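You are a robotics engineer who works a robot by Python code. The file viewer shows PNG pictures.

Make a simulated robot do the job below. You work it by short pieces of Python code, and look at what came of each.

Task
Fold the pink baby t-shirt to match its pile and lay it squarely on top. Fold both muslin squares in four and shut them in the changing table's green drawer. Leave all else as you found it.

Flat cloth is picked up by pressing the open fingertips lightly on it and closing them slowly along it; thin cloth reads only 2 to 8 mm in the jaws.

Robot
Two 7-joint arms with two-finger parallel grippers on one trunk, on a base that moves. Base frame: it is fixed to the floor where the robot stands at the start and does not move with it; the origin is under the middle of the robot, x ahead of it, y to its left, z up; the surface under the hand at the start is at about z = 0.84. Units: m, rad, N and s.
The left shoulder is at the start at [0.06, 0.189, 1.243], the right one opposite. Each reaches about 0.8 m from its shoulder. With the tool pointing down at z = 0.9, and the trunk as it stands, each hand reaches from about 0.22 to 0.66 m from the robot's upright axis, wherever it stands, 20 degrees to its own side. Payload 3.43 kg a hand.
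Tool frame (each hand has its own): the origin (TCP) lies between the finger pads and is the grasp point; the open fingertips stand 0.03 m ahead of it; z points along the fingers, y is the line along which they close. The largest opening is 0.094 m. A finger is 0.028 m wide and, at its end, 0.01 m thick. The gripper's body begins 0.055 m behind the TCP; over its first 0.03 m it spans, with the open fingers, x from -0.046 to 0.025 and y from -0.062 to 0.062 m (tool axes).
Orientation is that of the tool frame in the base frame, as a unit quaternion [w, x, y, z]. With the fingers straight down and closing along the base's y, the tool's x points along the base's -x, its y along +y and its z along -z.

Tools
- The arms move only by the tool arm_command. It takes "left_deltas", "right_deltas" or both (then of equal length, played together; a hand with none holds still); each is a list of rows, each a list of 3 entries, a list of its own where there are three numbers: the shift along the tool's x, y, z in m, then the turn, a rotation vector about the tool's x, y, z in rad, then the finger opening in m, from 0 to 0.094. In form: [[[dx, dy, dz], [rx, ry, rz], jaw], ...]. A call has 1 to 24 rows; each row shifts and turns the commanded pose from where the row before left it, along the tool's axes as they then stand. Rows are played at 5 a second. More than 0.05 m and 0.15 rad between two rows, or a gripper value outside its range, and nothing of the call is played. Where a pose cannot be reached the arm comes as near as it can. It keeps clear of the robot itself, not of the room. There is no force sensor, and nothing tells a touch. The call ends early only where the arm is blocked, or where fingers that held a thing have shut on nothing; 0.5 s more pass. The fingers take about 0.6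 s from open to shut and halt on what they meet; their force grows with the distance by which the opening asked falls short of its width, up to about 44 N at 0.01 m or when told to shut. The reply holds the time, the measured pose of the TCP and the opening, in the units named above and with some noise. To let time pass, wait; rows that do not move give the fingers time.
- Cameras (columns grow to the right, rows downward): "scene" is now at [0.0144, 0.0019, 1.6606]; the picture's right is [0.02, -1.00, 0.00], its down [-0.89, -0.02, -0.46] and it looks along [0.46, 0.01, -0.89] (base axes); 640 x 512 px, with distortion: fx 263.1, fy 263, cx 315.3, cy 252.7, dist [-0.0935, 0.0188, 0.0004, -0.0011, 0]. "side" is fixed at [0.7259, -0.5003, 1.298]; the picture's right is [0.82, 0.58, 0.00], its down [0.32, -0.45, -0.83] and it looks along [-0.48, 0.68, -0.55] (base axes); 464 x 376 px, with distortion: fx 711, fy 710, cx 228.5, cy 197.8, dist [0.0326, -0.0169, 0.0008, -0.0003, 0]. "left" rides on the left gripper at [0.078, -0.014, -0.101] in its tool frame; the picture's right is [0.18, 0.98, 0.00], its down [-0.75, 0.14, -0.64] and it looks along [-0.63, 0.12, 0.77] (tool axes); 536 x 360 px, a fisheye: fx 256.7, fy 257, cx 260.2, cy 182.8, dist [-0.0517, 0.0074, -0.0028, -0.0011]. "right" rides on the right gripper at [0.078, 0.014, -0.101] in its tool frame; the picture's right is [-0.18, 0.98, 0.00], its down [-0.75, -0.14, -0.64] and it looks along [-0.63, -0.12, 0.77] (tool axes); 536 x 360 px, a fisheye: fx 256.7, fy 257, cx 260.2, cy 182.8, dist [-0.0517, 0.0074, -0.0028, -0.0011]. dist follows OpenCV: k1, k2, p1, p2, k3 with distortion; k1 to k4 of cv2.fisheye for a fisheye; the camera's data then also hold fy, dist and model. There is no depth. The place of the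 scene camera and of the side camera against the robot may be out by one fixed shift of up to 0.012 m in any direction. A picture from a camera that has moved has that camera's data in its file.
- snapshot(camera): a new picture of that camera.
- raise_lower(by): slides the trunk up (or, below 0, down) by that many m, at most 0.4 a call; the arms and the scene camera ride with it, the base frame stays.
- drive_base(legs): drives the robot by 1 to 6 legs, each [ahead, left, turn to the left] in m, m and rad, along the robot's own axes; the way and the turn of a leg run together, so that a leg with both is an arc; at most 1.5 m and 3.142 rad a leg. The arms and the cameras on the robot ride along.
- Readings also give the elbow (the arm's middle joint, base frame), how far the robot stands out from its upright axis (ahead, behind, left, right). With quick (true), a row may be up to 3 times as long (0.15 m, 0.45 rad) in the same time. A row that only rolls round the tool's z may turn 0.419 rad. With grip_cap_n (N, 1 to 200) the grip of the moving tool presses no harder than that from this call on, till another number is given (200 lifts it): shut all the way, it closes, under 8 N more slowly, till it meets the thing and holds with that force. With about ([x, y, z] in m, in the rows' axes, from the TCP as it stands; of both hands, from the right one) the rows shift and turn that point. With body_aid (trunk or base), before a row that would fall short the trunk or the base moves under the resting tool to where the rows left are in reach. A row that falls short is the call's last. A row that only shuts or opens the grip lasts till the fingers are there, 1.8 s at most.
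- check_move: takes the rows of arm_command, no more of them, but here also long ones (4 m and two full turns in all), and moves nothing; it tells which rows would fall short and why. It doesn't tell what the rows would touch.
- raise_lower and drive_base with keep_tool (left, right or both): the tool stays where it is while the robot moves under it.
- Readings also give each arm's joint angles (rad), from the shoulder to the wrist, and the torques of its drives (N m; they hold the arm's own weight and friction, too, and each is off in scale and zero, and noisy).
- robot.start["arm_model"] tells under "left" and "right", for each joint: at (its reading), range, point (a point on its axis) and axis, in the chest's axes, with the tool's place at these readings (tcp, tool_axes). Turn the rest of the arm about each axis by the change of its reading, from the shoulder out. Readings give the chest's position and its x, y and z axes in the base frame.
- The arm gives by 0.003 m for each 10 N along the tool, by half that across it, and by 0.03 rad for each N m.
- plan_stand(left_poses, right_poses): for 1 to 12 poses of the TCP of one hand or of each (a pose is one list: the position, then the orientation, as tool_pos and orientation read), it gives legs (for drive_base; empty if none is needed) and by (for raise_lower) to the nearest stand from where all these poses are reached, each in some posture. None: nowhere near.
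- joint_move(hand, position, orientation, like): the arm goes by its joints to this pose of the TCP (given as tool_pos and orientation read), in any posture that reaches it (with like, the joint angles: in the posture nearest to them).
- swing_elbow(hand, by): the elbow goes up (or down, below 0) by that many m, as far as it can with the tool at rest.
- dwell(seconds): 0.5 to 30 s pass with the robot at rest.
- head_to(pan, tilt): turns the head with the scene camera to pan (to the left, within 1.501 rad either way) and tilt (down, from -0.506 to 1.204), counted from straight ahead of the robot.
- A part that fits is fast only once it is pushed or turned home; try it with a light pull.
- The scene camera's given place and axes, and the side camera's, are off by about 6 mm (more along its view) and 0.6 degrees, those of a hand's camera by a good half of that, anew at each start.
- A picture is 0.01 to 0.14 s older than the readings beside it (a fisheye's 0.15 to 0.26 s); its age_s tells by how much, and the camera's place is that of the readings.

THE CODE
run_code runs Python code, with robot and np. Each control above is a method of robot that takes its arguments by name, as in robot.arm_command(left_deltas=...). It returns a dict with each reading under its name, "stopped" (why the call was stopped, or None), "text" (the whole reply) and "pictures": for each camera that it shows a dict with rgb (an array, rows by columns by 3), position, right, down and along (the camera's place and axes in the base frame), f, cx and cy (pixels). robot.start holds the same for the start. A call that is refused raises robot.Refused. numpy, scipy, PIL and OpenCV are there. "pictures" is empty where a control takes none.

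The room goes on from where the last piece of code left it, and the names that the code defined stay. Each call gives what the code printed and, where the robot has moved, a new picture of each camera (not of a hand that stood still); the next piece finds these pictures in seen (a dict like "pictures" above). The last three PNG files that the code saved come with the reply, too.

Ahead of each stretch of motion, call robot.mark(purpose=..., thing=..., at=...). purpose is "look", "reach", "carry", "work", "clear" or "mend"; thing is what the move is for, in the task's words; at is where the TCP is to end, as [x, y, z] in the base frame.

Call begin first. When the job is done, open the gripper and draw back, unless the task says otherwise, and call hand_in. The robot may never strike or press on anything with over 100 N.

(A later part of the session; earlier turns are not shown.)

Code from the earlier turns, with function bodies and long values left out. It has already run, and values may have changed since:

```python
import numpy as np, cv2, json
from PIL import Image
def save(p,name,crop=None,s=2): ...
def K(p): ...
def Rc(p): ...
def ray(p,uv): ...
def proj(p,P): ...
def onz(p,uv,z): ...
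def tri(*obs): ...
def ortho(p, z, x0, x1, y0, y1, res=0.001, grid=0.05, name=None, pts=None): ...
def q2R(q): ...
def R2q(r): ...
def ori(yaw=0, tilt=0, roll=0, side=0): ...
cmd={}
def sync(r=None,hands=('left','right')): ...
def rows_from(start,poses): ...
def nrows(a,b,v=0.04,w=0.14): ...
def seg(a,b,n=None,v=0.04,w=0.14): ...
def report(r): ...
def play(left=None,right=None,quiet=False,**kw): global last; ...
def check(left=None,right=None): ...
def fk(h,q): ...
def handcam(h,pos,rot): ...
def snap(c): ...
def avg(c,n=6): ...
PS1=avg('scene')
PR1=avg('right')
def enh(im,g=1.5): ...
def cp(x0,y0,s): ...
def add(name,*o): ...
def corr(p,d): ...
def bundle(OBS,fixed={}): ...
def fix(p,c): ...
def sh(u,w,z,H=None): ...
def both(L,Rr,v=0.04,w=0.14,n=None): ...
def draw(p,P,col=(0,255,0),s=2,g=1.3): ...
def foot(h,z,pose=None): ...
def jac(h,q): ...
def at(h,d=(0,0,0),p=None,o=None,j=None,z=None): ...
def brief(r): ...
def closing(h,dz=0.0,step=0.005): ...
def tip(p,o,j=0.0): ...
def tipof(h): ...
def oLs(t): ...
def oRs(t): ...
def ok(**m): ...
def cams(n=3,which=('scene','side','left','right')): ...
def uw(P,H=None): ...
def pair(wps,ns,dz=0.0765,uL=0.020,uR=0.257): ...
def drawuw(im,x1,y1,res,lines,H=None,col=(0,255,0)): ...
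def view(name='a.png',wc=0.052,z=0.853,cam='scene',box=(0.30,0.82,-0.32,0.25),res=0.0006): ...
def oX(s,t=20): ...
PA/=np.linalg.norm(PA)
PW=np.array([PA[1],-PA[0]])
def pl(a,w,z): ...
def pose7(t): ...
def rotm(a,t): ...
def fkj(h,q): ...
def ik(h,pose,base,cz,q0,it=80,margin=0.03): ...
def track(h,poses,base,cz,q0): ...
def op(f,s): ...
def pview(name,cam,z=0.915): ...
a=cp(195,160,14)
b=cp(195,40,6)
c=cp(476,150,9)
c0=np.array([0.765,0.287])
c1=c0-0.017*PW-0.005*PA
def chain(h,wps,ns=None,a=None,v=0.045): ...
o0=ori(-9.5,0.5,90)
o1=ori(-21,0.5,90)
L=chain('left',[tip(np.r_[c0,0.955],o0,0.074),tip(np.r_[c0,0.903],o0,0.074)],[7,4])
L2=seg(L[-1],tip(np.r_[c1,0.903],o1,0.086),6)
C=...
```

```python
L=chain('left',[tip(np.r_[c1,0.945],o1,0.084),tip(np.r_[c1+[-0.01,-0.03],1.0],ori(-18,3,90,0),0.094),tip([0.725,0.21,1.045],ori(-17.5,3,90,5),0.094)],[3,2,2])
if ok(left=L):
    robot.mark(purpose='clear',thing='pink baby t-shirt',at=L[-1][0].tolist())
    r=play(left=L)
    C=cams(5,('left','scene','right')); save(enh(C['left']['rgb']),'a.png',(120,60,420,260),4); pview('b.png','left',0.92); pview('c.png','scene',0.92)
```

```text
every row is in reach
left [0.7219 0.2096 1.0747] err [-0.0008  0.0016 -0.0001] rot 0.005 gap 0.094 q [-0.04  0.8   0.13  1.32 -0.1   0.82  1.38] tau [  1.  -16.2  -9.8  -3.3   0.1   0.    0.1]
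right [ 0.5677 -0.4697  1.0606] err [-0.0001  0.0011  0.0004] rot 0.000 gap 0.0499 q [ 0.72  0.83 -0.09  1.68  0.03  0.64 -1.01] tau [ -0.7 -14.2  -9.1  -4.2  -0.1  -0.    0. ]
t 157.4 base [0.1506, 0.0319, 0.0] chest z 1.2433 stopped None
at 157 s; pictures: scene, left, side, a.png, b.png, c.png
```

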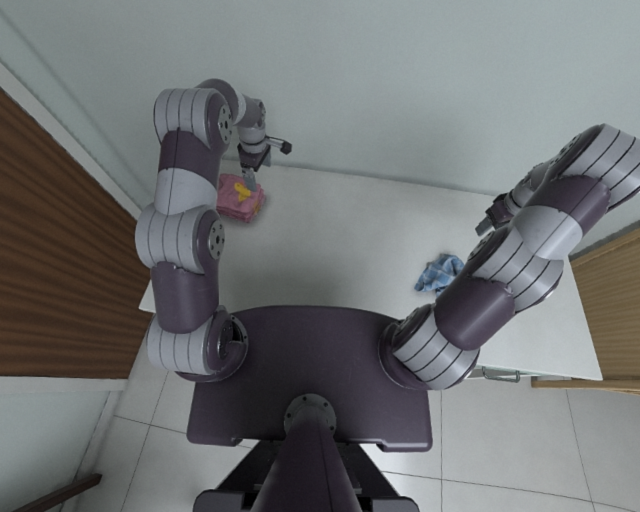

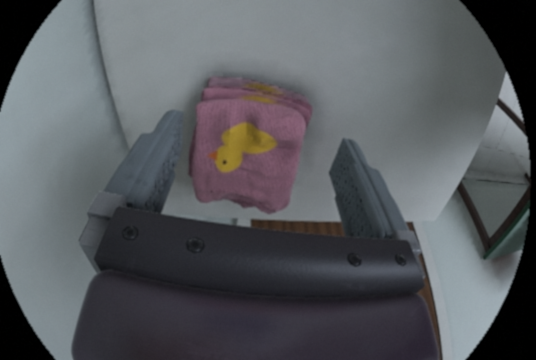

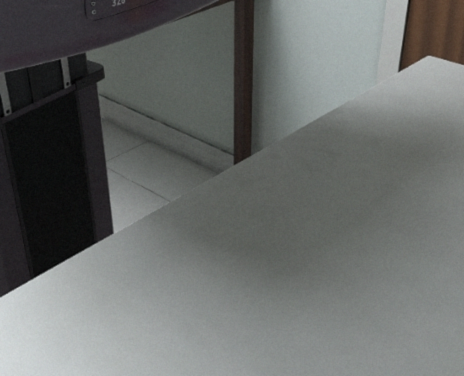

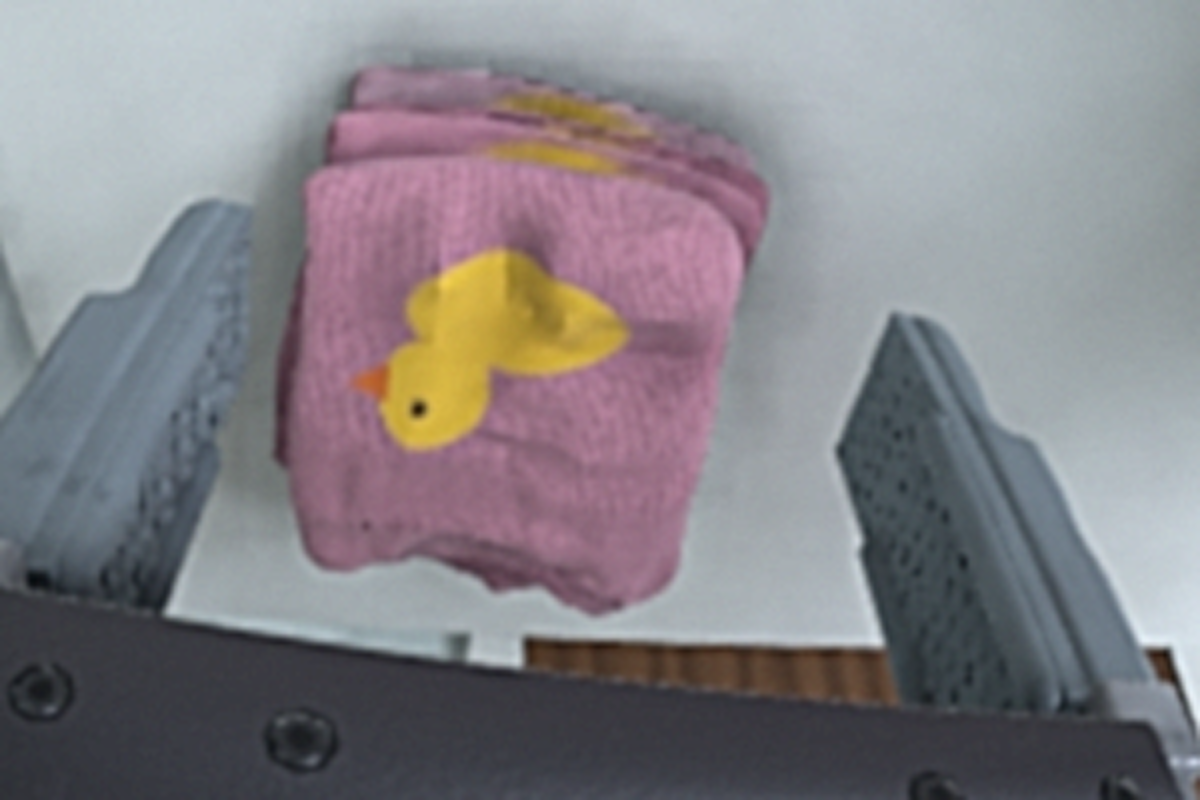

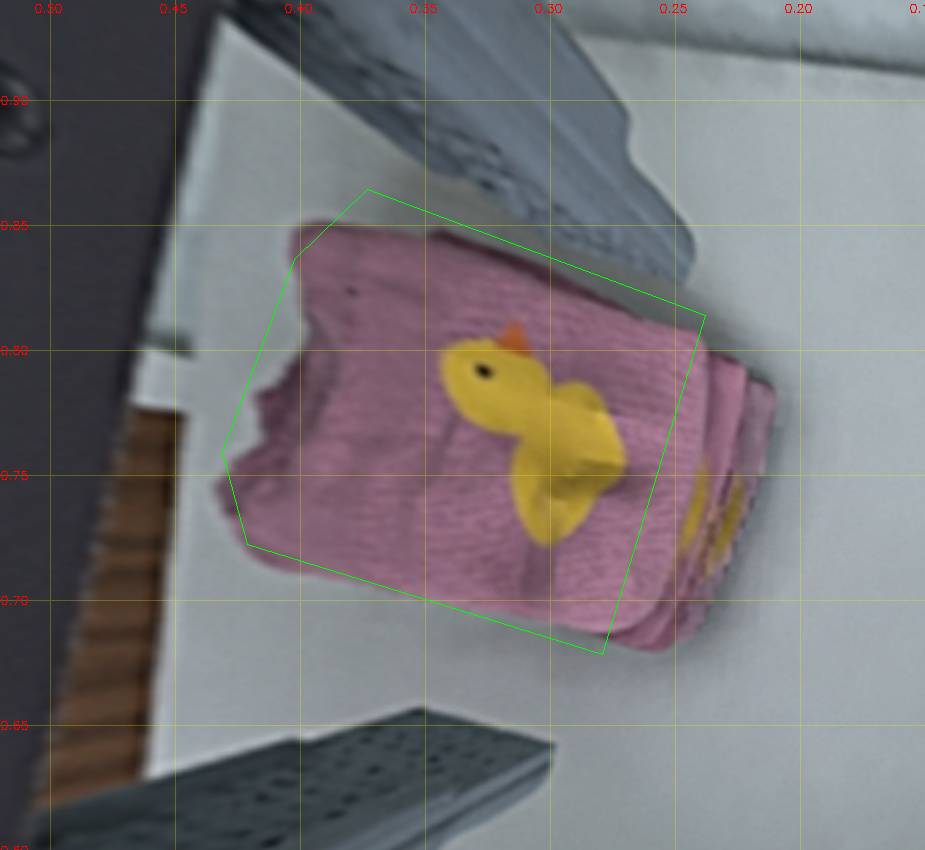

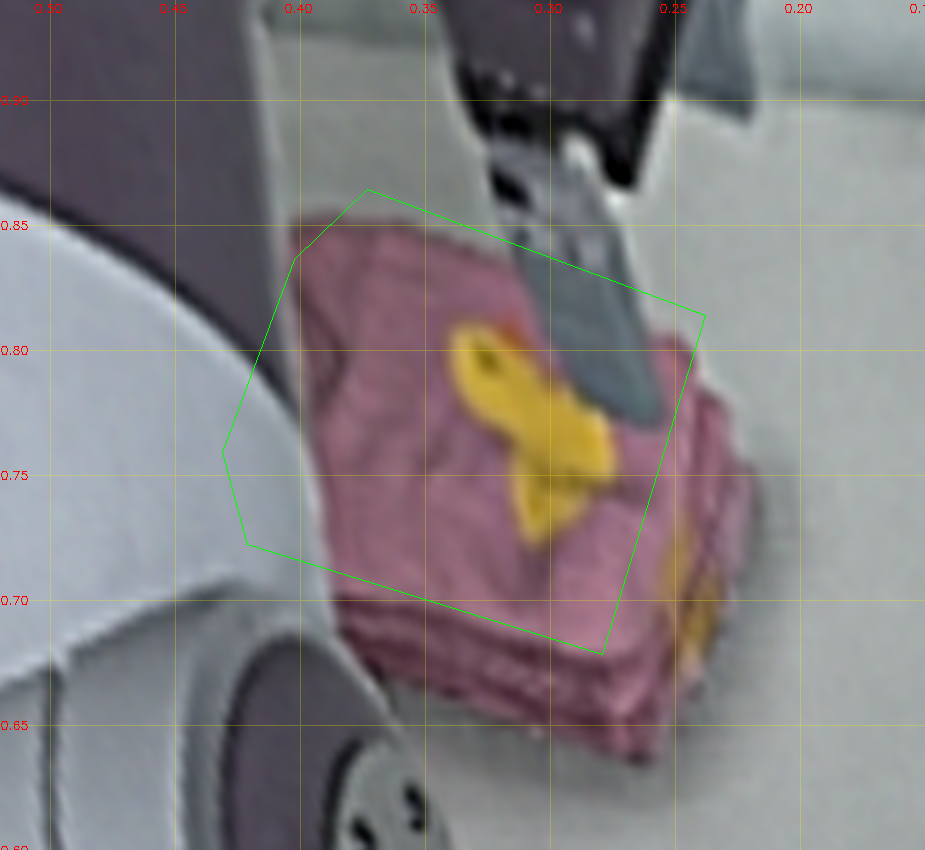

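```python
tL=(np.array([0.50,-0.17,1.03]),ori(-60,8,0),0.04); tR=(np.array([0.40,-0.47,1.07]),ori(-15,0,0),0.04)
m=both(tL,tR,v=0.045,w=0.145)
if ok(**m):
    robot.mark(purpose='reach',thing='blue muslin square',at=tR[0].tolist())
    r=play(**m)
    C=cams(5); save(enh(C['right']['rgb']),'a.png',(130,0,430,240),4); save(enh(C['left']['rgb']),'b.png',(130,0,430,240),4)
    p=dict(C['right']);p['rgb']=enh(p['rgb'],1.3); ortho(p,0.86,0.28,0.72,-0.85,-0.25,0.0005,0.05,'c.png')
```

```text
every row is in reach
left [ 0.4991 -0.1685  1.0291] err [-0.0009  0.0015 -0.0009] rot 0.002 gap 0.04 q [-0.92  0.72  0.26  1.48  0.03  0.54 -0.15] tau [  1.4 -16.1  -9.1  -2.2   0.2  -0.1   0. ]
right [ 0.4    -0.4692  1.0703] err [0.     0.0008 0.0003] rot 0.005 gap 0.0409 q [ 1.02  0.55  0.02  2.05  0.    0.52 -0.76] tau [ -1.  -10.9  -7.9  -3.3  -0.2   0.1   0.1]
t 161.1 base [0.1506, 0.032, 0.0] chest z 1.2432 stopped None
at 161 s; pictures: scene, right, left, side, a.png, b.png, c.png
```

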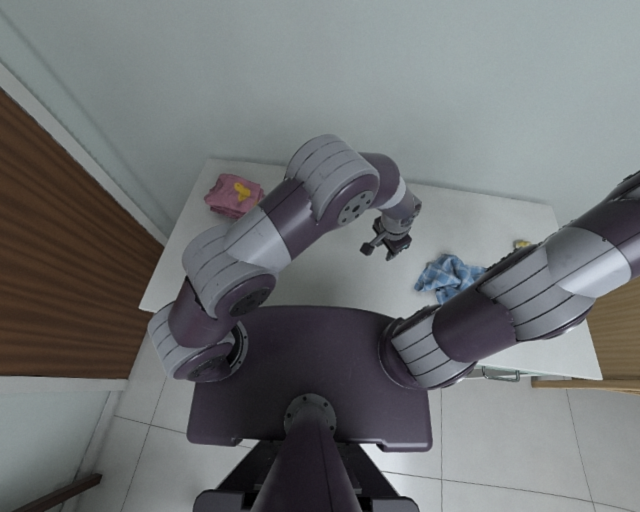

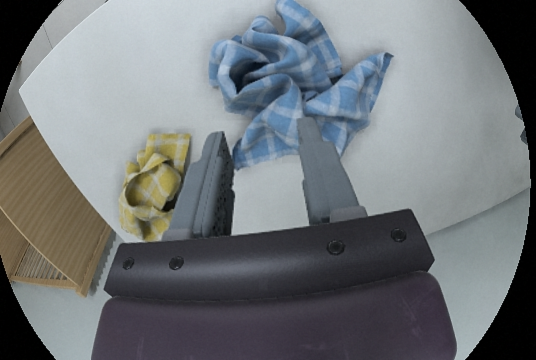

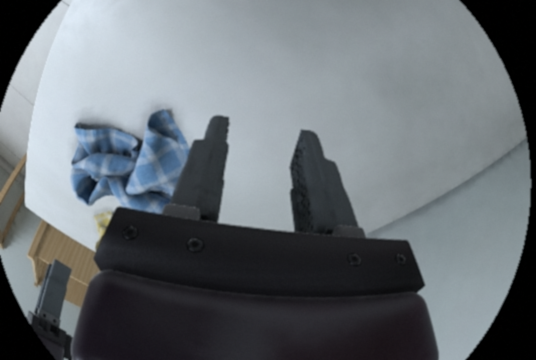

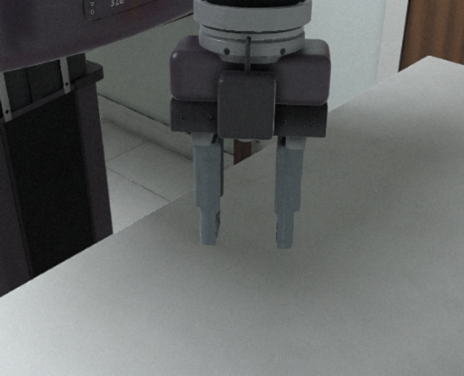

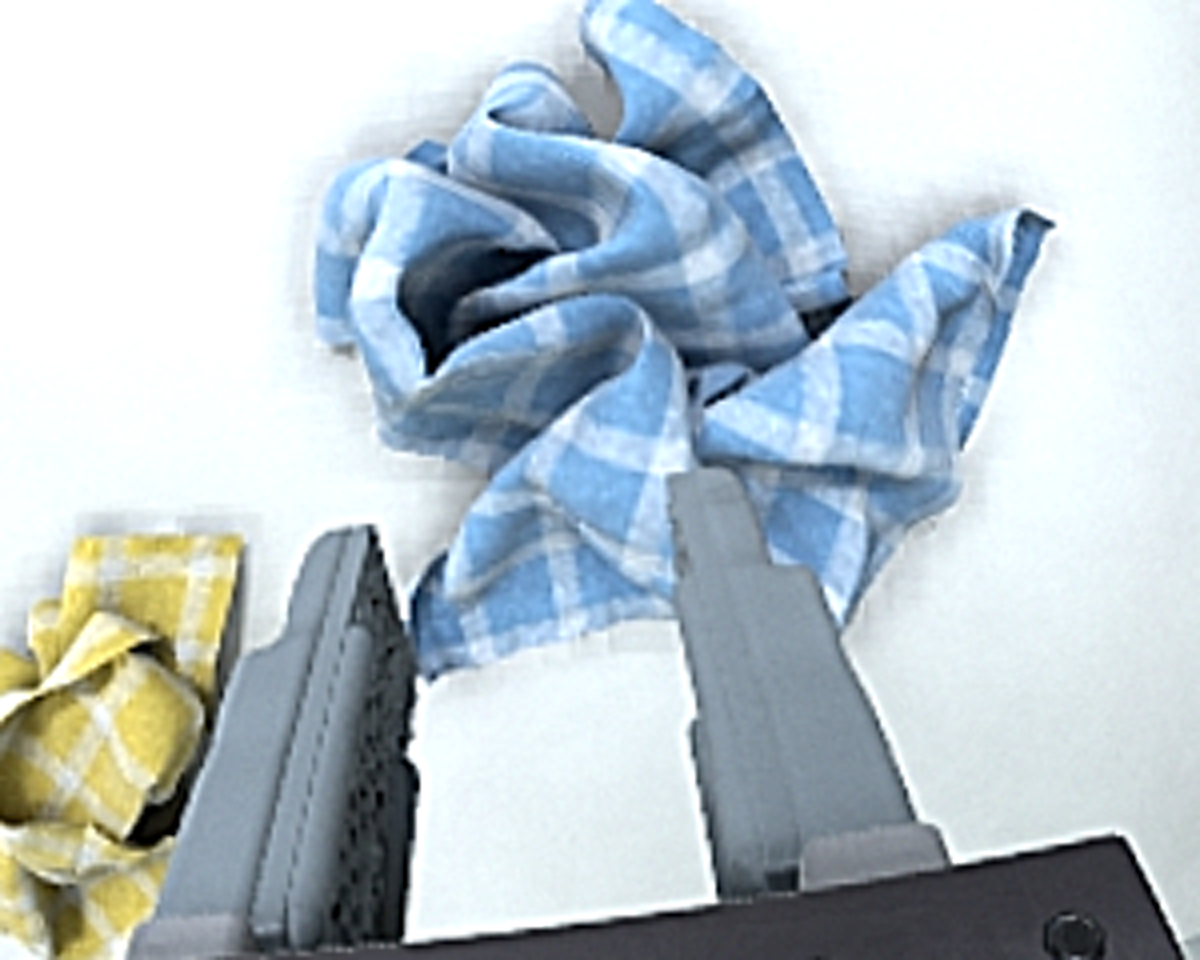

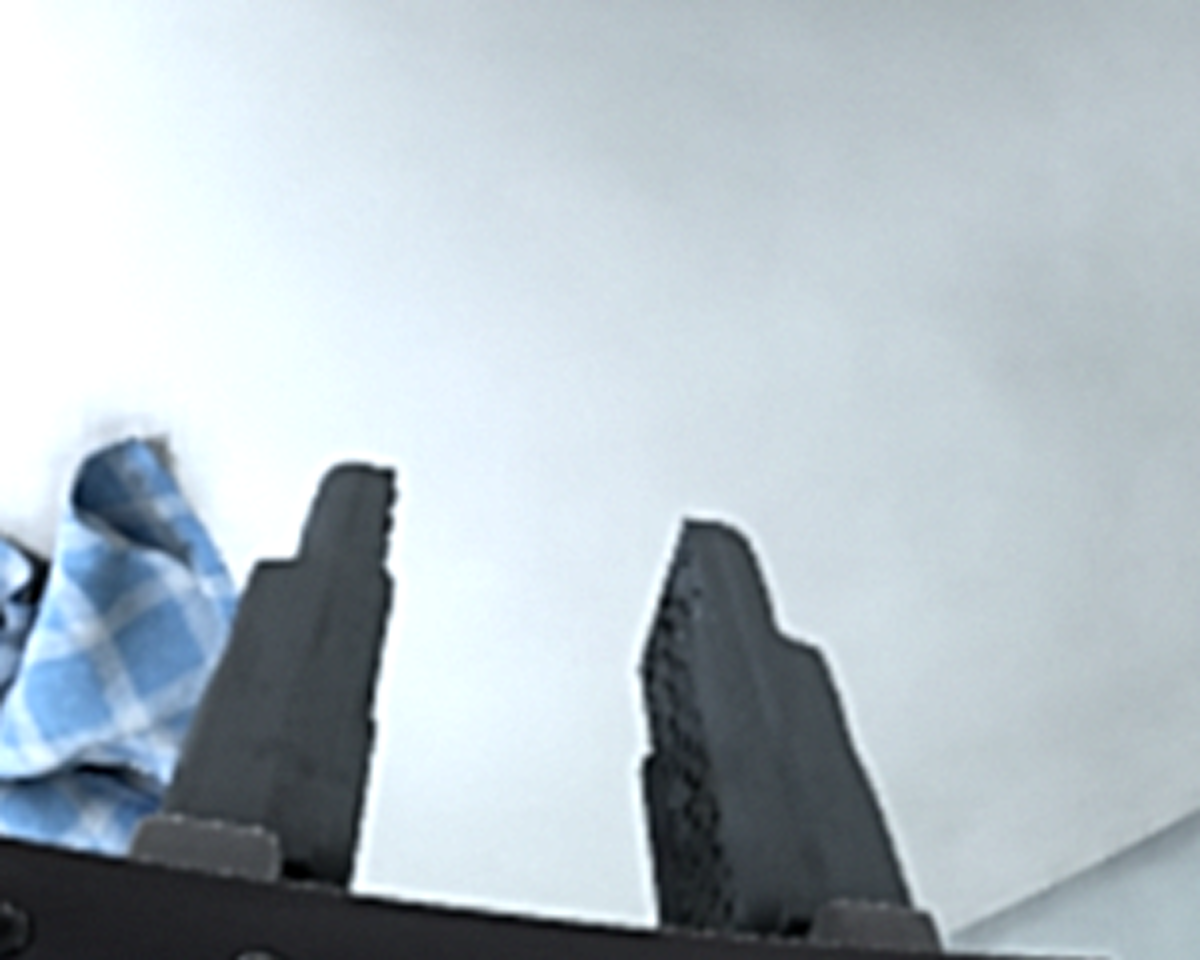

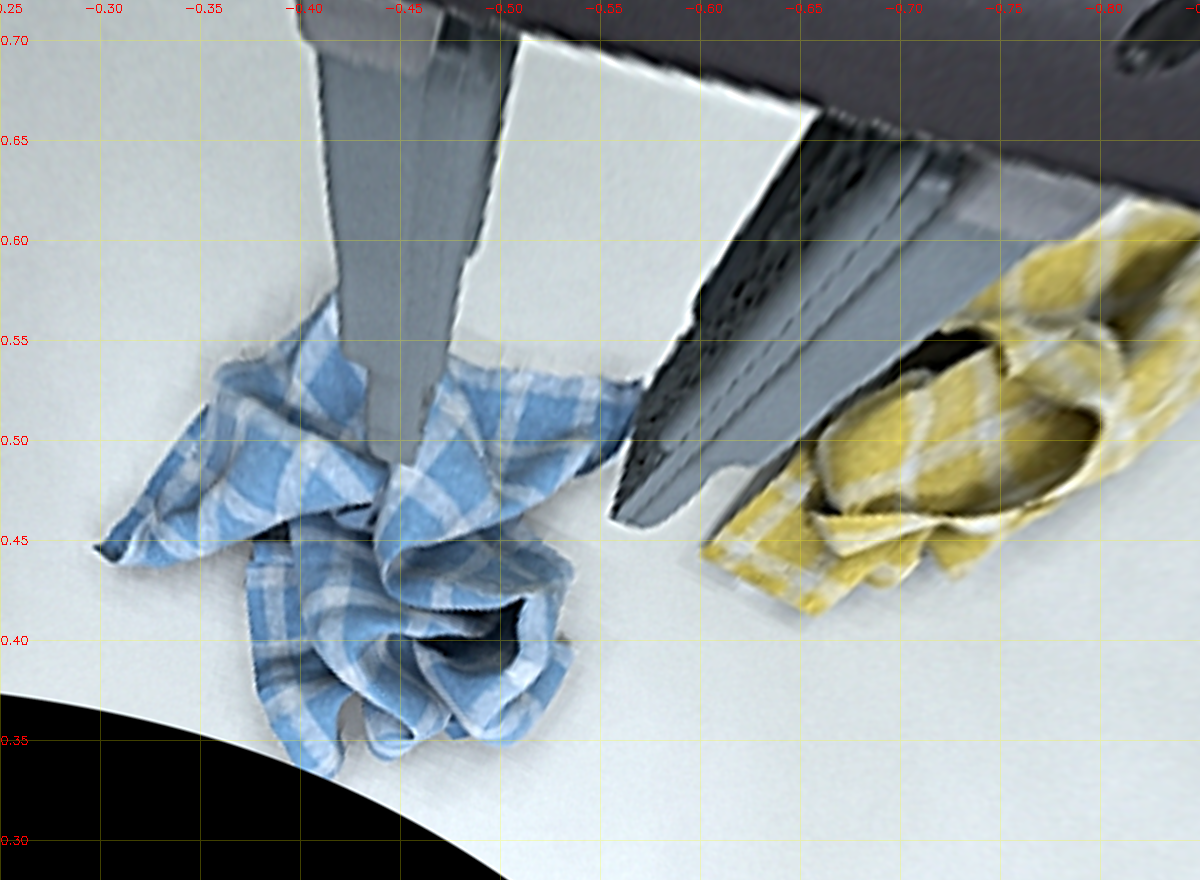

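```python
C=cams(8)
save(enh(C['right']['rgb'],1.0),'a.png',(200,0,400,180),6)
save(enh(C['left']['rgb'],1.2),'b.png',(60,95,200,225),8)
save(enh(PS1['rgb'],1.15),'c.png',(395,208,475,290),12)
```

```text
at 161 s; pictures: a.png, b.png, c.png
```

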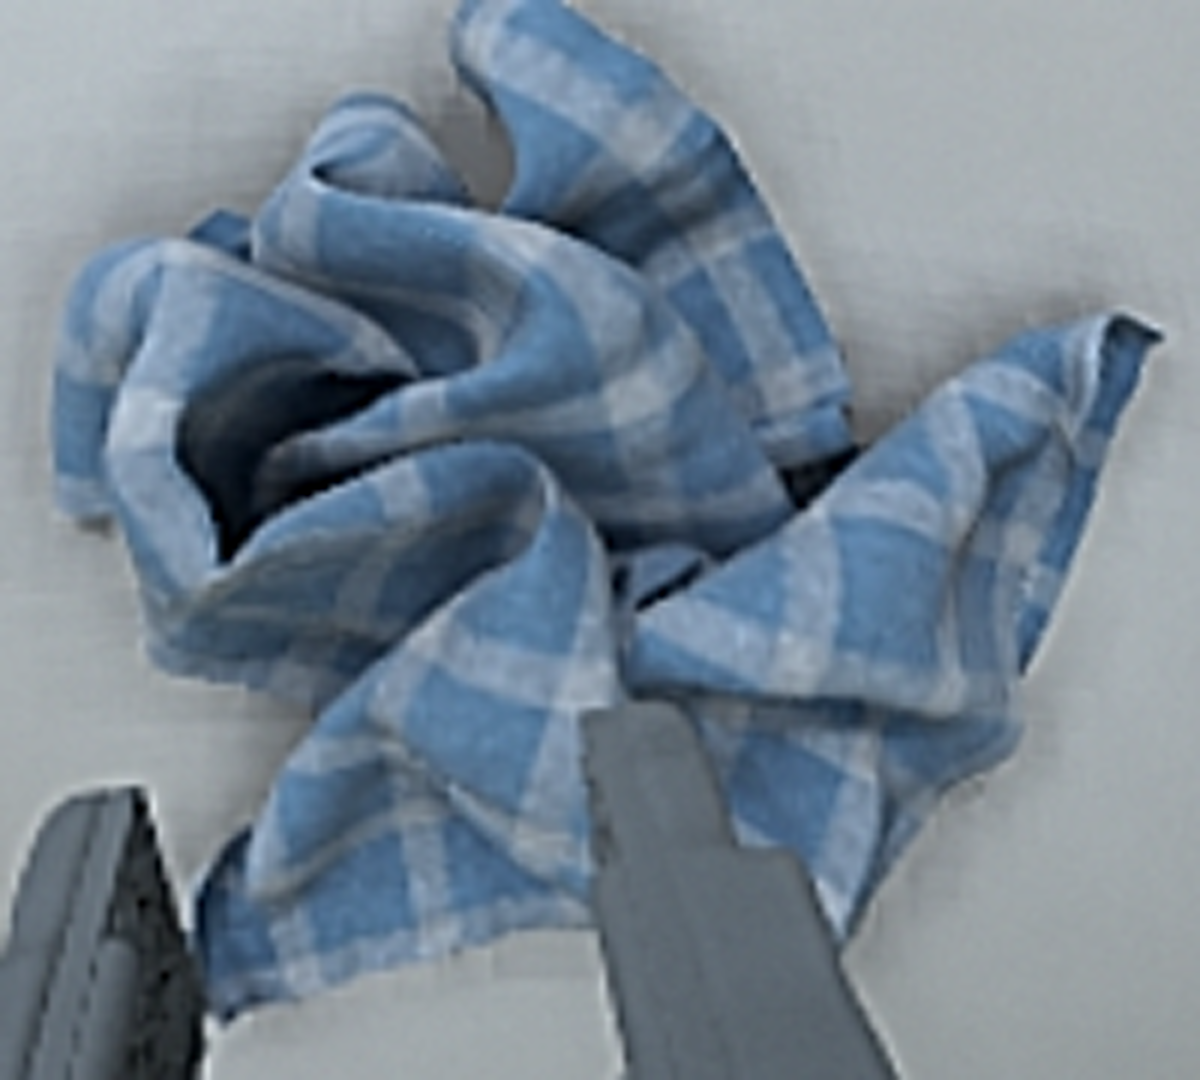

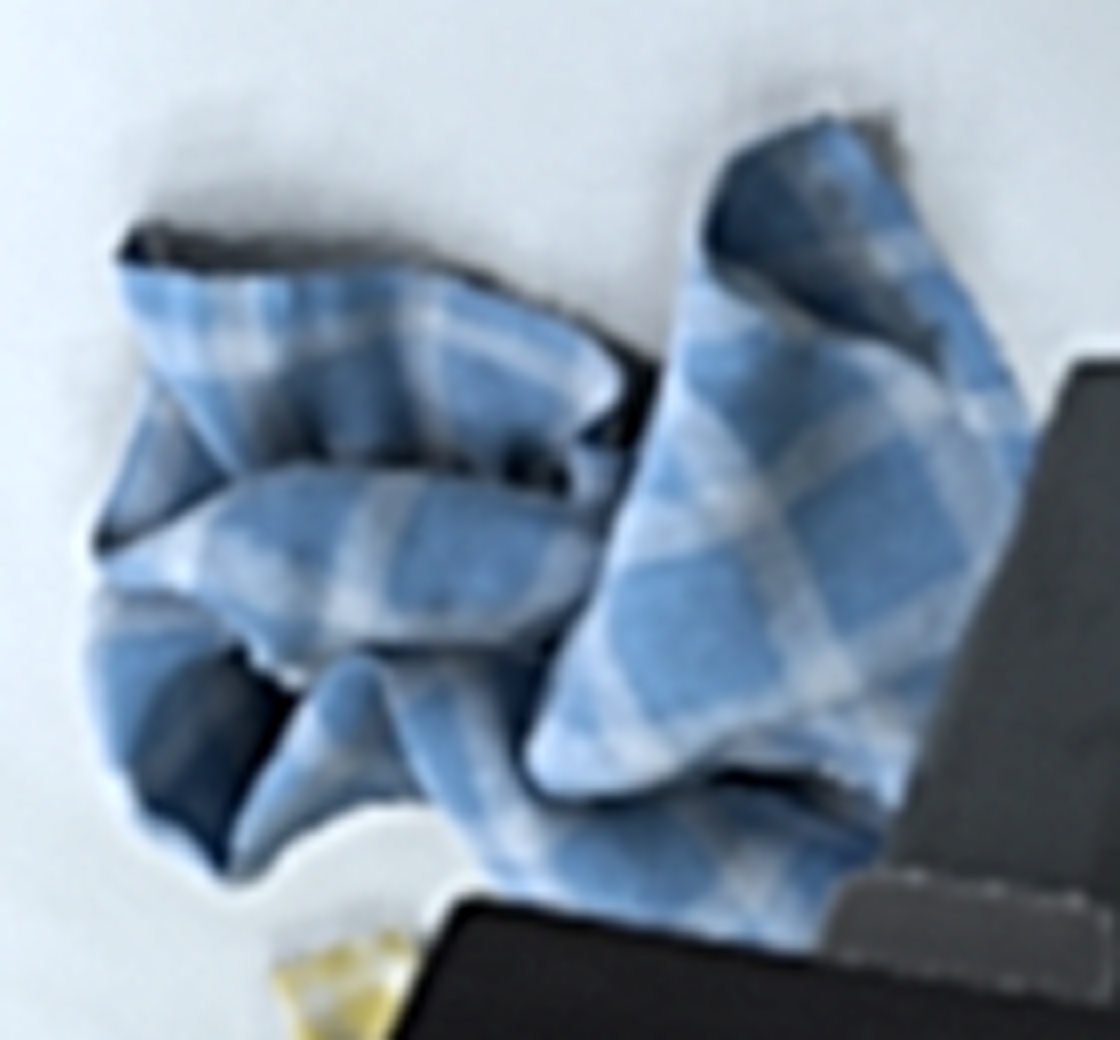

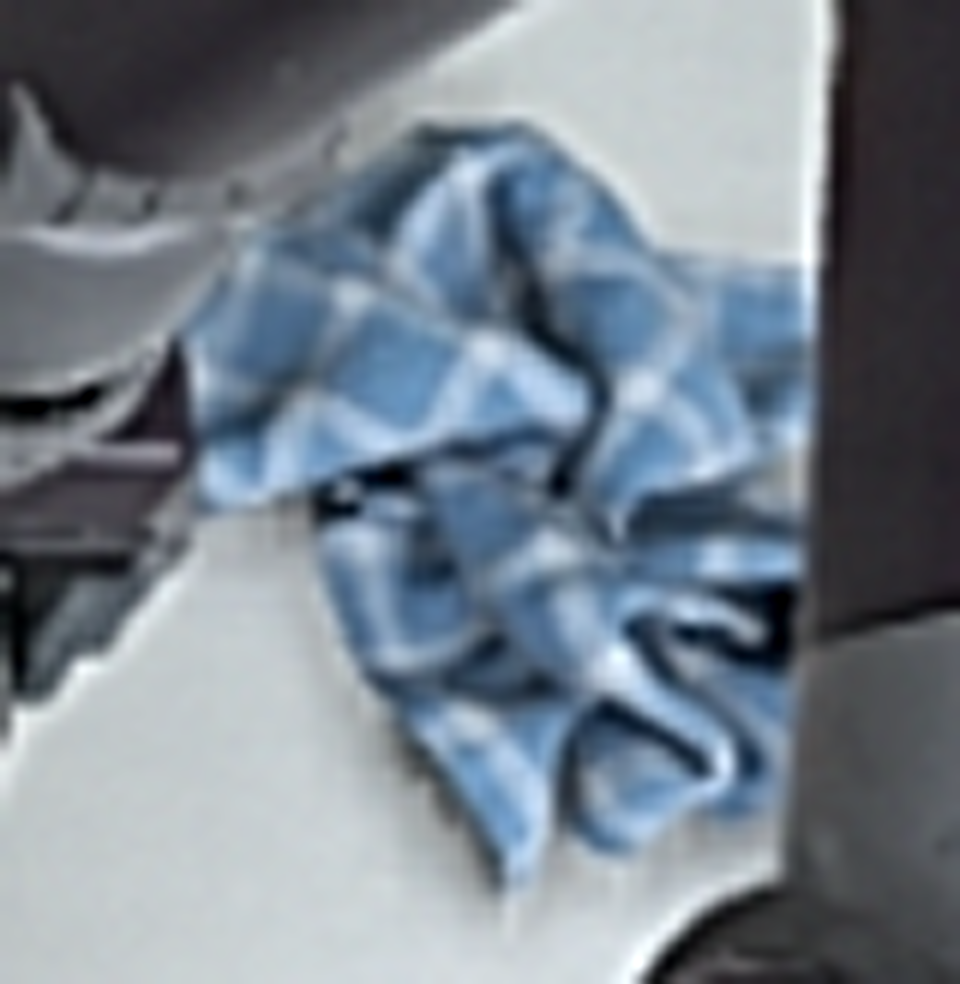

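```python
save(enh(C['scene']['rgb'],1.1),'a.png',(430,340,620,410),6)
save(enh(PR1['rgb'],1.2),'b.png',(0,25,150,115),8)
print(tri((C['scene'],(485,378)),(fix(PR1,'right'),(57,59))),tri((C['scene'],(518,381)),(fix(PR1,'right'),(28,76))))
print('table corners',onz(C['scene'],[(603,379),(139,308),(551,205),(209,158)],0.8445))
```

```text
(array([ 0.1752, -0.5351,  0.7596]), [0.0025, 0.0025]) (array([ 0.1627, -0.6465,  0.7624]), [0.0009, 0.0009])
table corners [[ 0.1625 -0.8709  0.8445]
 [ 0.3461  0.5966  0.8445]
 [ 0.8293 -0.9543  0.8445]
 [ 1.0132  0.5101  0.8445]]
at 161 s; pictures: a.png, b.png
```

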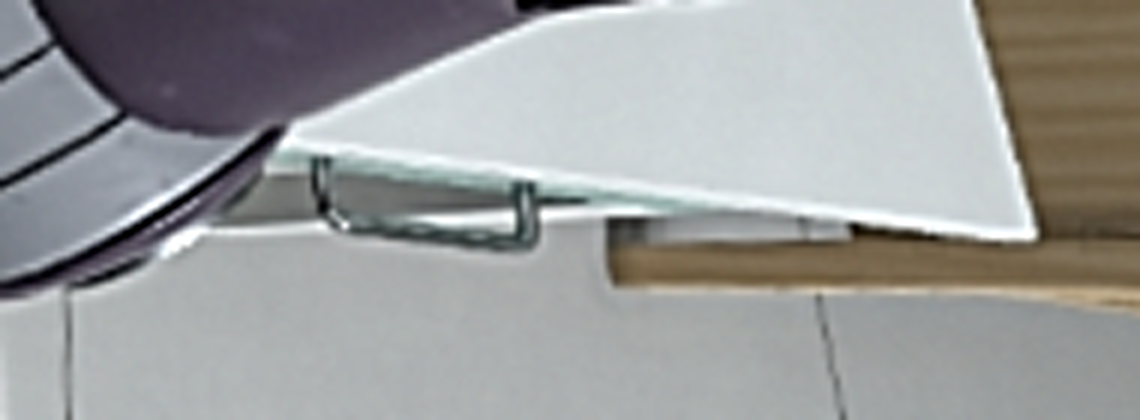

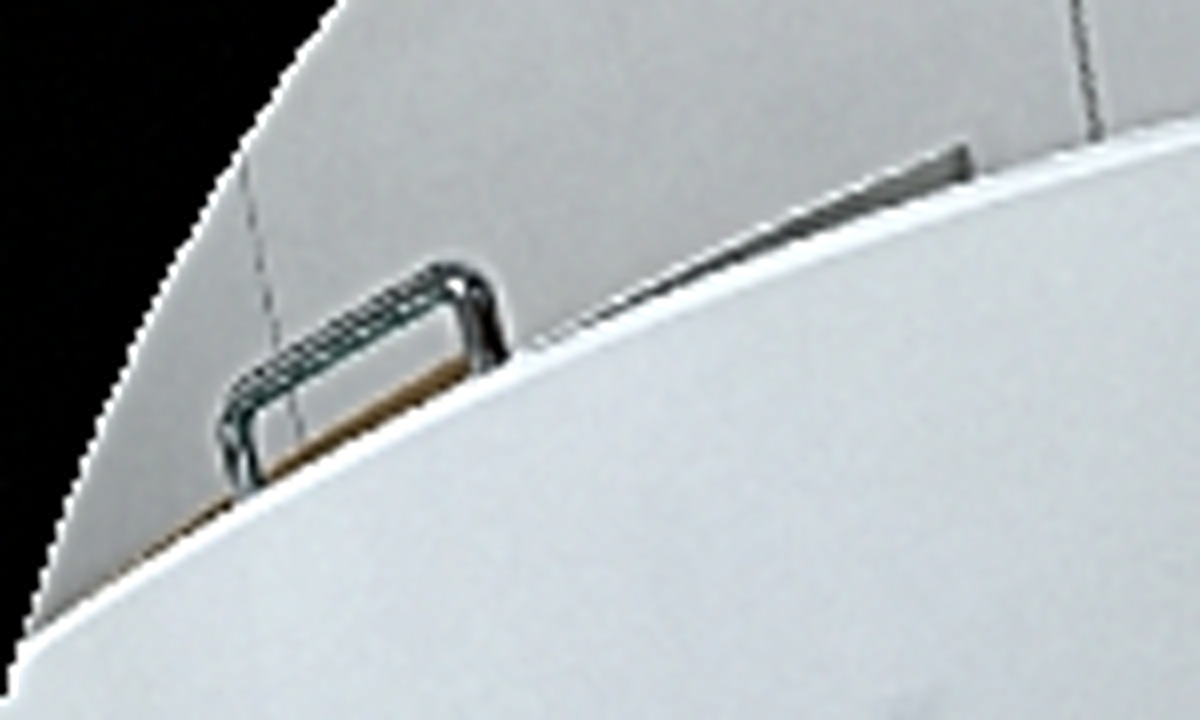

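```python
TN=np.array([0.9923,-0.124]); TT=np.array([0.124,0.9923]); TO=np.array([0.2715,0.0]); TY=-7.13
def tb(n,t,z): return np.r_[TO+n*TN+t*TT,z]
def nt(P): P=np.array(P).reshape(-1,3); return np.c_[(P[:,:2]-TO)@TN,(P[:,:2]-TO)@TT,P[:,2]]
a=cp(200,0,6);b=cp(60,95,8)
print('A tip',tri((C['right'],a(1163,335)),(C['left'],b(830,115))))
print('A arch',tri((C['right'],a(1112,315)),(C['left'],b(705,235))))
print('A join',tri((C['right'],a(1075,440)),(C['left'],b(940,360))))
print('B',onz(C['right'],[a(225,1020),a(200,900),a(250,830),a(440,955),a(265,900)],0.848))
print('B2',tri((C['right'],a(225,1020)),(fix(PR1,'right'),(232/2.5,572/2.5))))
save(enh(PR1['rgb'],1.3),'a.png',(55,115,160,240),8)
```

```text
A tip (array([ 0.4469, -0.2951,  0.8576]), [0.0005, 0.0005])
A arch (array([ 0.4364, -0.314 ,  0.8738]), [0.0026, 0.0026])
A join (array([ 0.4766, -0.3245,  0.8554]), [0.0093, 0.0093])
B [[ 0.537  -0.5745  0.848 ]
 [ 0.501  -0.5621  0.848 ]
 [ 0.4886 -0.5413  0.848 ]
 [ 0.5425 -0.5148  0.848 ]
 [ 0.5082 -0.5474  0.848 ]]
B2 (array([ 0.5166, -0.5617,  0.8783]), [0.0009, 0.0009])
at 161 s; pictures: a.png
```

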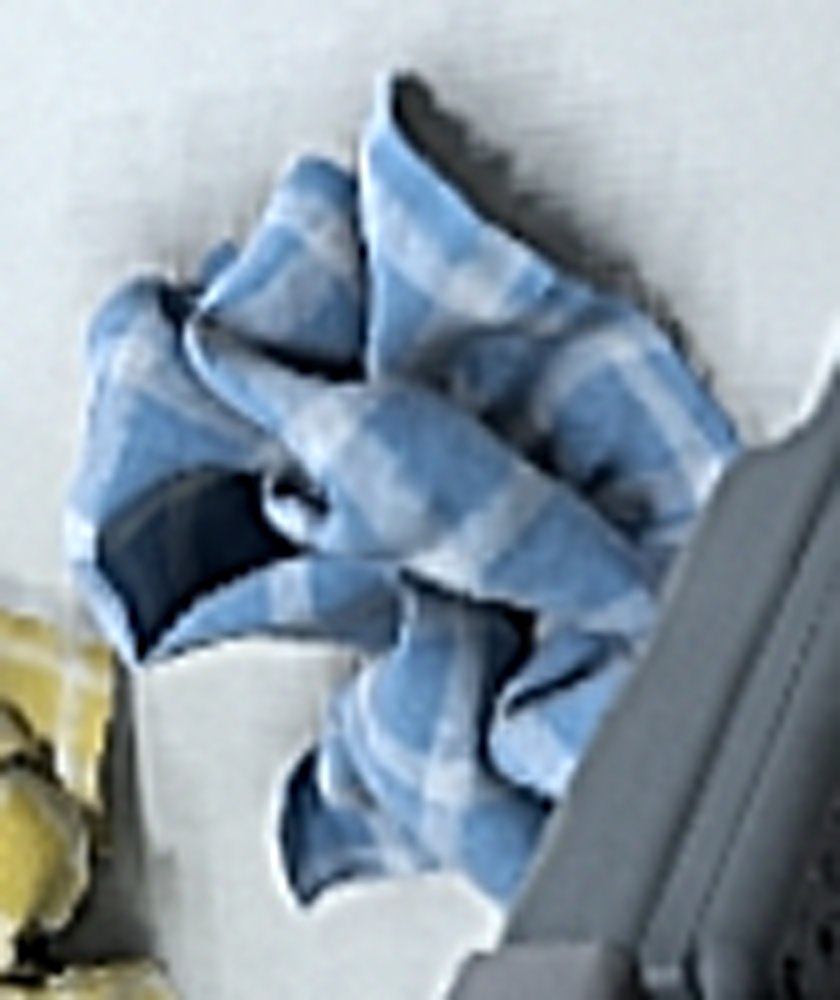

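```python
tL=tip([0.448,-0.311,0.905],ori(-66,0,0),0.056); tR=tip([0.516,-0.553,0.915],ori(-65,0,0),0.06)
m=both(tL,tR,v=0.04,w=0.145)
if ok(**m):
    robot.mark(purpose='reach',thing='blue muslin square',at=tR[0].tolist())
    r=play(**m)
    C=cams(4,('left','right','scene'))
    Image.fromarray(draw(C['left'],foot('left',0.85),g=1.1,s=3)[:720,300:1300]).save('a.png')
    Image.fromarray(draw(C['right'],foot('right',0.85),g=1.1,s=3)[:720,300:1300]).save('b.png')
```

```text
left hand would fall short: row 7 (row 7: joint 6 at its end (1 is at the shoulder); short by 0.019 m and 0.017 rad; no clear posture reaches the last pose from here; it does with the base 0.0 m ahead and -0.1 to the left; it does with the tool turned by [-0.244, -0.105, 0.0] rad about the base axes; with body_aid the robot looks for a place from which the rows are in reach)
at 161 s; pictures: scene, side
```

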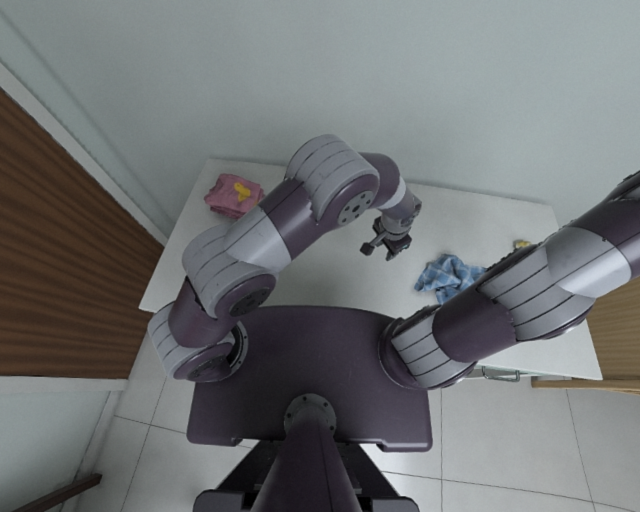

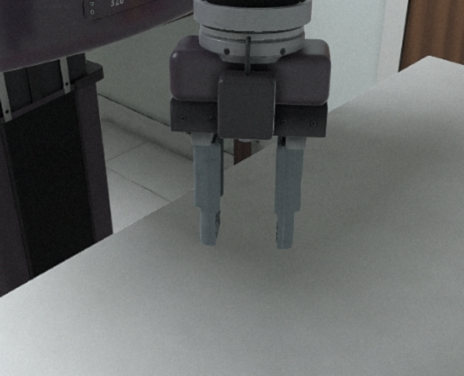

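```python
tL=tip([0.448,-0.311,0.905],ori(-66,10,0),0.056)
m=both(tL,tR,v=0.04,w=0.145)
if ok(left=m['left']+[tip([0.448,-0.311,0.844],ori(-66,10,0),0.056)],right=m['right']+[tip([0.516,-0.553,0.843],ori(-65,0,0),0.06)]):
    robot.mark(purpose='reach',thing='blue muslin square',at=tR[0].tolist())
    r=play(**m)
    C=cams(4,('left','right','scene'))
    Image.fromarray(draw(C['left'],foot('left',0.85),g=1.1,s=3)[:720,300:1300]).save('a.png')
    Image.fromarray(draw(C['right'],foot('right',0.85),g=1.1,s=3)[:720,300:1300]).save('b.png')
```

```text
every row is in reach
left [ 0.4458 -0.3059  0.9328] err [-0.0001  0.0003 -0.0017] rot 0.003 gap 0.057 q [-1.15  1.24  0.13  0.94 -0.    0.66 -0.01] tau [  0.8 -18.7  -9.8  -3.2   0.2  -0.2   0.1]
right [ 0.5157 -0.5528  0.9445] err [-0.0003  0.0002 -0.0005] rot 0.002 gap 0.0598 q [ 0.91  1.15 -0.03  1.37  0.    0.65  0.23] tau [ -0.7 -16.2  -9.5  -3.5  -0.1  -0.   -0. ]
t 163.4 base [0.1506, 0.032, 0.0] chest z 1.2433 stopped None
at 163 s; pictures: scene, right, left, side, a.png, b.png
```

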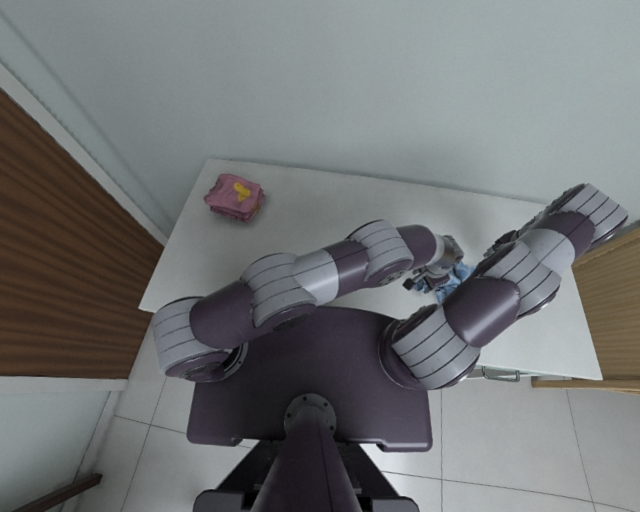

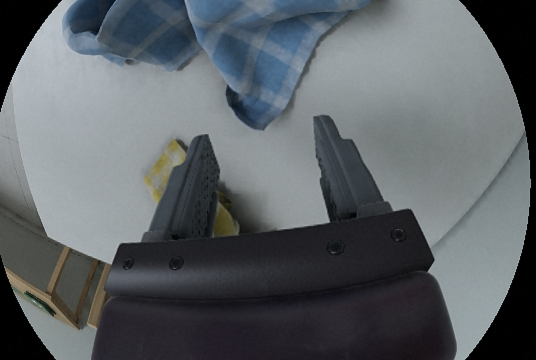

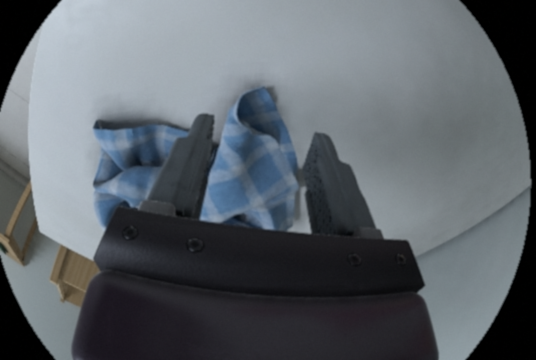

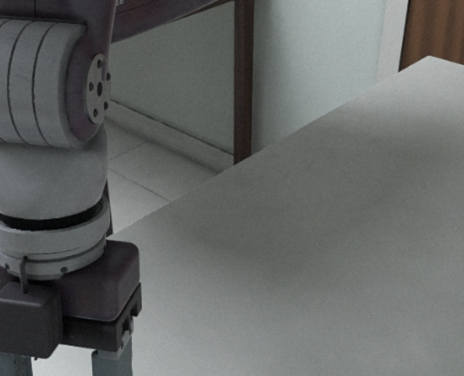

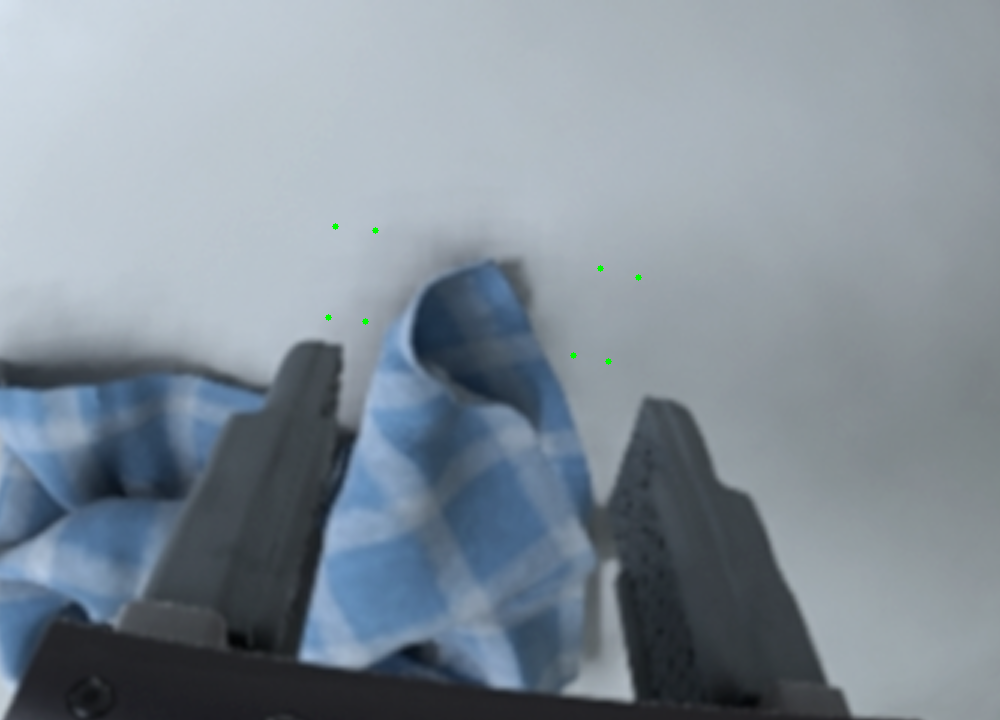

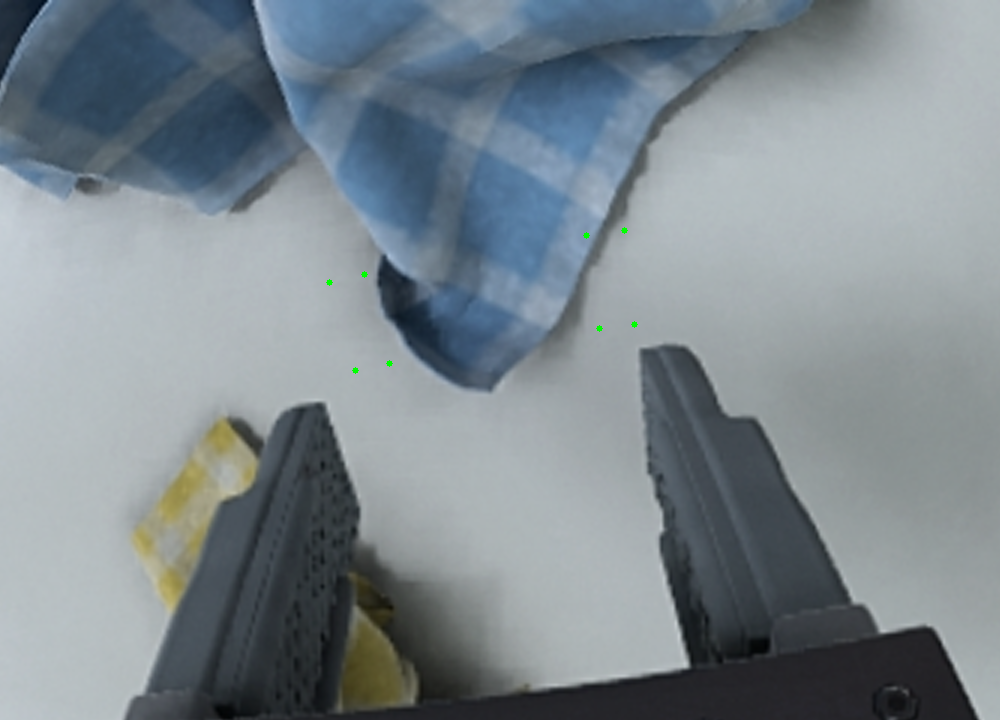

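```python
L=chain('left',[tip([0.449,-0.312,0.86],ori(-66,9,0),0.054),tip([0.449,-0.312,0.8445],ori(-66,9,0),0.054)],[2,2])
Rr=chain('right',[tip([0.517,-0.553,0.86],ori(-65,0,0),0.06),tip([0.517,-0.553,0.8435],ori(-65,0,0),0.058)],[2,2])
robot.mark(purpose='reach',thing='blue muslin square',at=Rr[-1][0].tolist())
r=play(left=L,right=Rr,quiet=True); brief(r)
r=play(left=closing('left',0,0.007),right=closing('right',0,0.0077))
m=both(tip([0.47,-0.27,0.98],ori(-70,10,0)),tip([0.50,-0.54,0.98],ori(-70,5,0)),v=0.03)
if ok(**m):
    robot.mark(purpose='work',thing='blue muslin square',at=m['right'][-1][0].tolist())
    r=play(**m)
```

```text
l z 0.8737 dz -0.0004 tau [-17.2  -9.3  -3.1] | r z 0.8744 dz +0.0009 tau [-14.7  -8.4  -3. ]
left [ 0.4472 -0.3067  0.8736] err [ 0.0001  0.001  -0.0005] rot 0.003 gap 0.0016 q [-1.14  1.46  0.09  0.76  0.    0.68 -0.01] tau [  0.8 -17.4  -8.8  -2.1   0.2  -0.1   0. ]
right [ 0.5173 -0.5529  0.8745] err [0.0003 0.0001 0.001 ] rot 0.003 gap 0.0025 q [ 0.91  1.34 -0.01  1.22  0.    0.59  0.23] tau [ -0.4 -14.6  -8.4  -2.9  -0.2   0.    0. ]
t 173.8 base [0.1506, 0.032, 0.0] chest z 1.2433 stopped None
every row is in reach
left [ 0.4674 -0.2632  1.0088] err [-0.0008  0.0019 -0.0007] rot 0.006 gap 0.0016 q [-1.07  0.95  0.2   1.18  0.04  0.65 -0.18] tau [  0.7 -17.  -10.7  -3.8   0.2  -0.1   0. ]
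right [ 0.4988 -0.5367  1.0101] err [-0.0003  0.0008  0.0002] rot 0.004 gap 0.0025 q [ 0.9   0.88  0.04  1.6  -0.06  0.54  0.36] tau [ -0.5 -14.4  -9.5  -4.   -0.1   0.    0. ]
t 175.8 base [0.1506, 0.032, 0.0] chest z 1.2433 stopped None
at 176 s; pictures: scene, right, left, side
```

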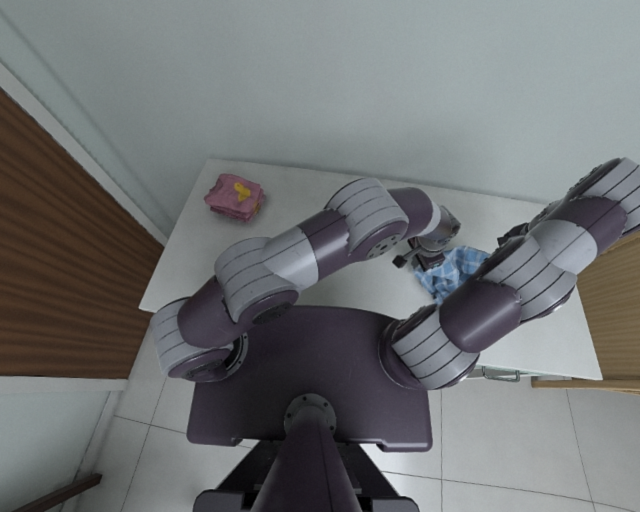

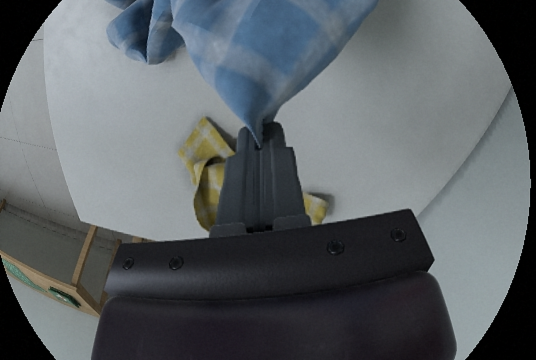

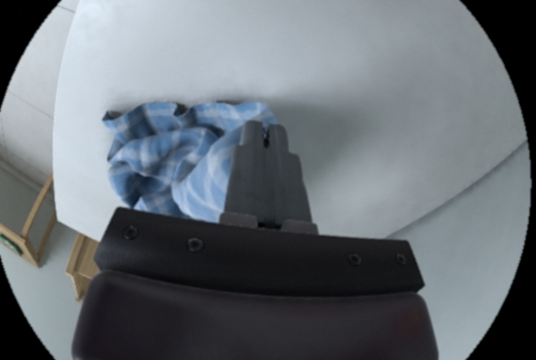

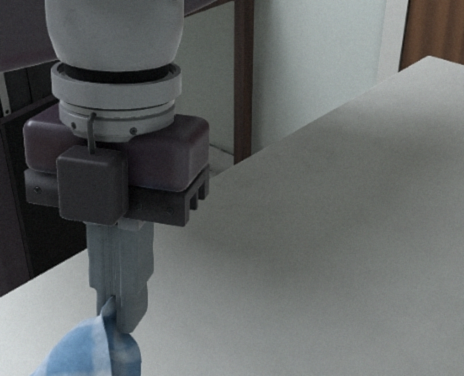

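```python
def oT(t,roll=-90,yaw=0,side=0): return ori(TY+yaw,t,roll,side)
L=chain('left',[tip(tb(0.25,-0.08,1.14),ori(-20,18,-65)),tip(tb(0.26,0.14,1.27),oT(28))],[7,7])
Rr=chain('right',[tip(tb(0.27,-0.37,1.14),ori(-20,18,-65)),tip(tb(0.26,-0.16,1.27),oT(28))],[7,7])
m=dict(left=L,right=Rr)
if ok(**m):
    robot.mark(purpose='work',thing='blue muslin square',at=m['right'][-1][0].tolist())
    r=play(**m)
    C=cams(3); save(enh(C['scene']['rgb'],1.2),'a.png',(200,130,480,330),4)
```

```text
every row is in reach
left [0.5309 0.1099 1.2952] err [-0.002   0.0015 -0.0013] rot 0.002 gap 0.0016 q [-0.4  -0.2   0.1   2.12 -0.21  0.66 -1.16] tau [ 0.9 -5.9 -6.  -4.1  0.  -0.6 -0. ]
right [ 0.4963 -0.1881  1.2961] err [ 0.0006  0.0012 -0.0004] rot 0.001 gap 0.0025 q [ 0.09 -0.29 -0.07  2.35 -0.03  0.66  1.63] tau [-0.5 -2.6 -5.2 -5.5 -0.1 -0.6  0. ]
t 179.8 base [0.1506, 0.032, 0.0] chest z 1.2442 stopped None
at 181 s; pictures: scene, right, left, side, a.png
```

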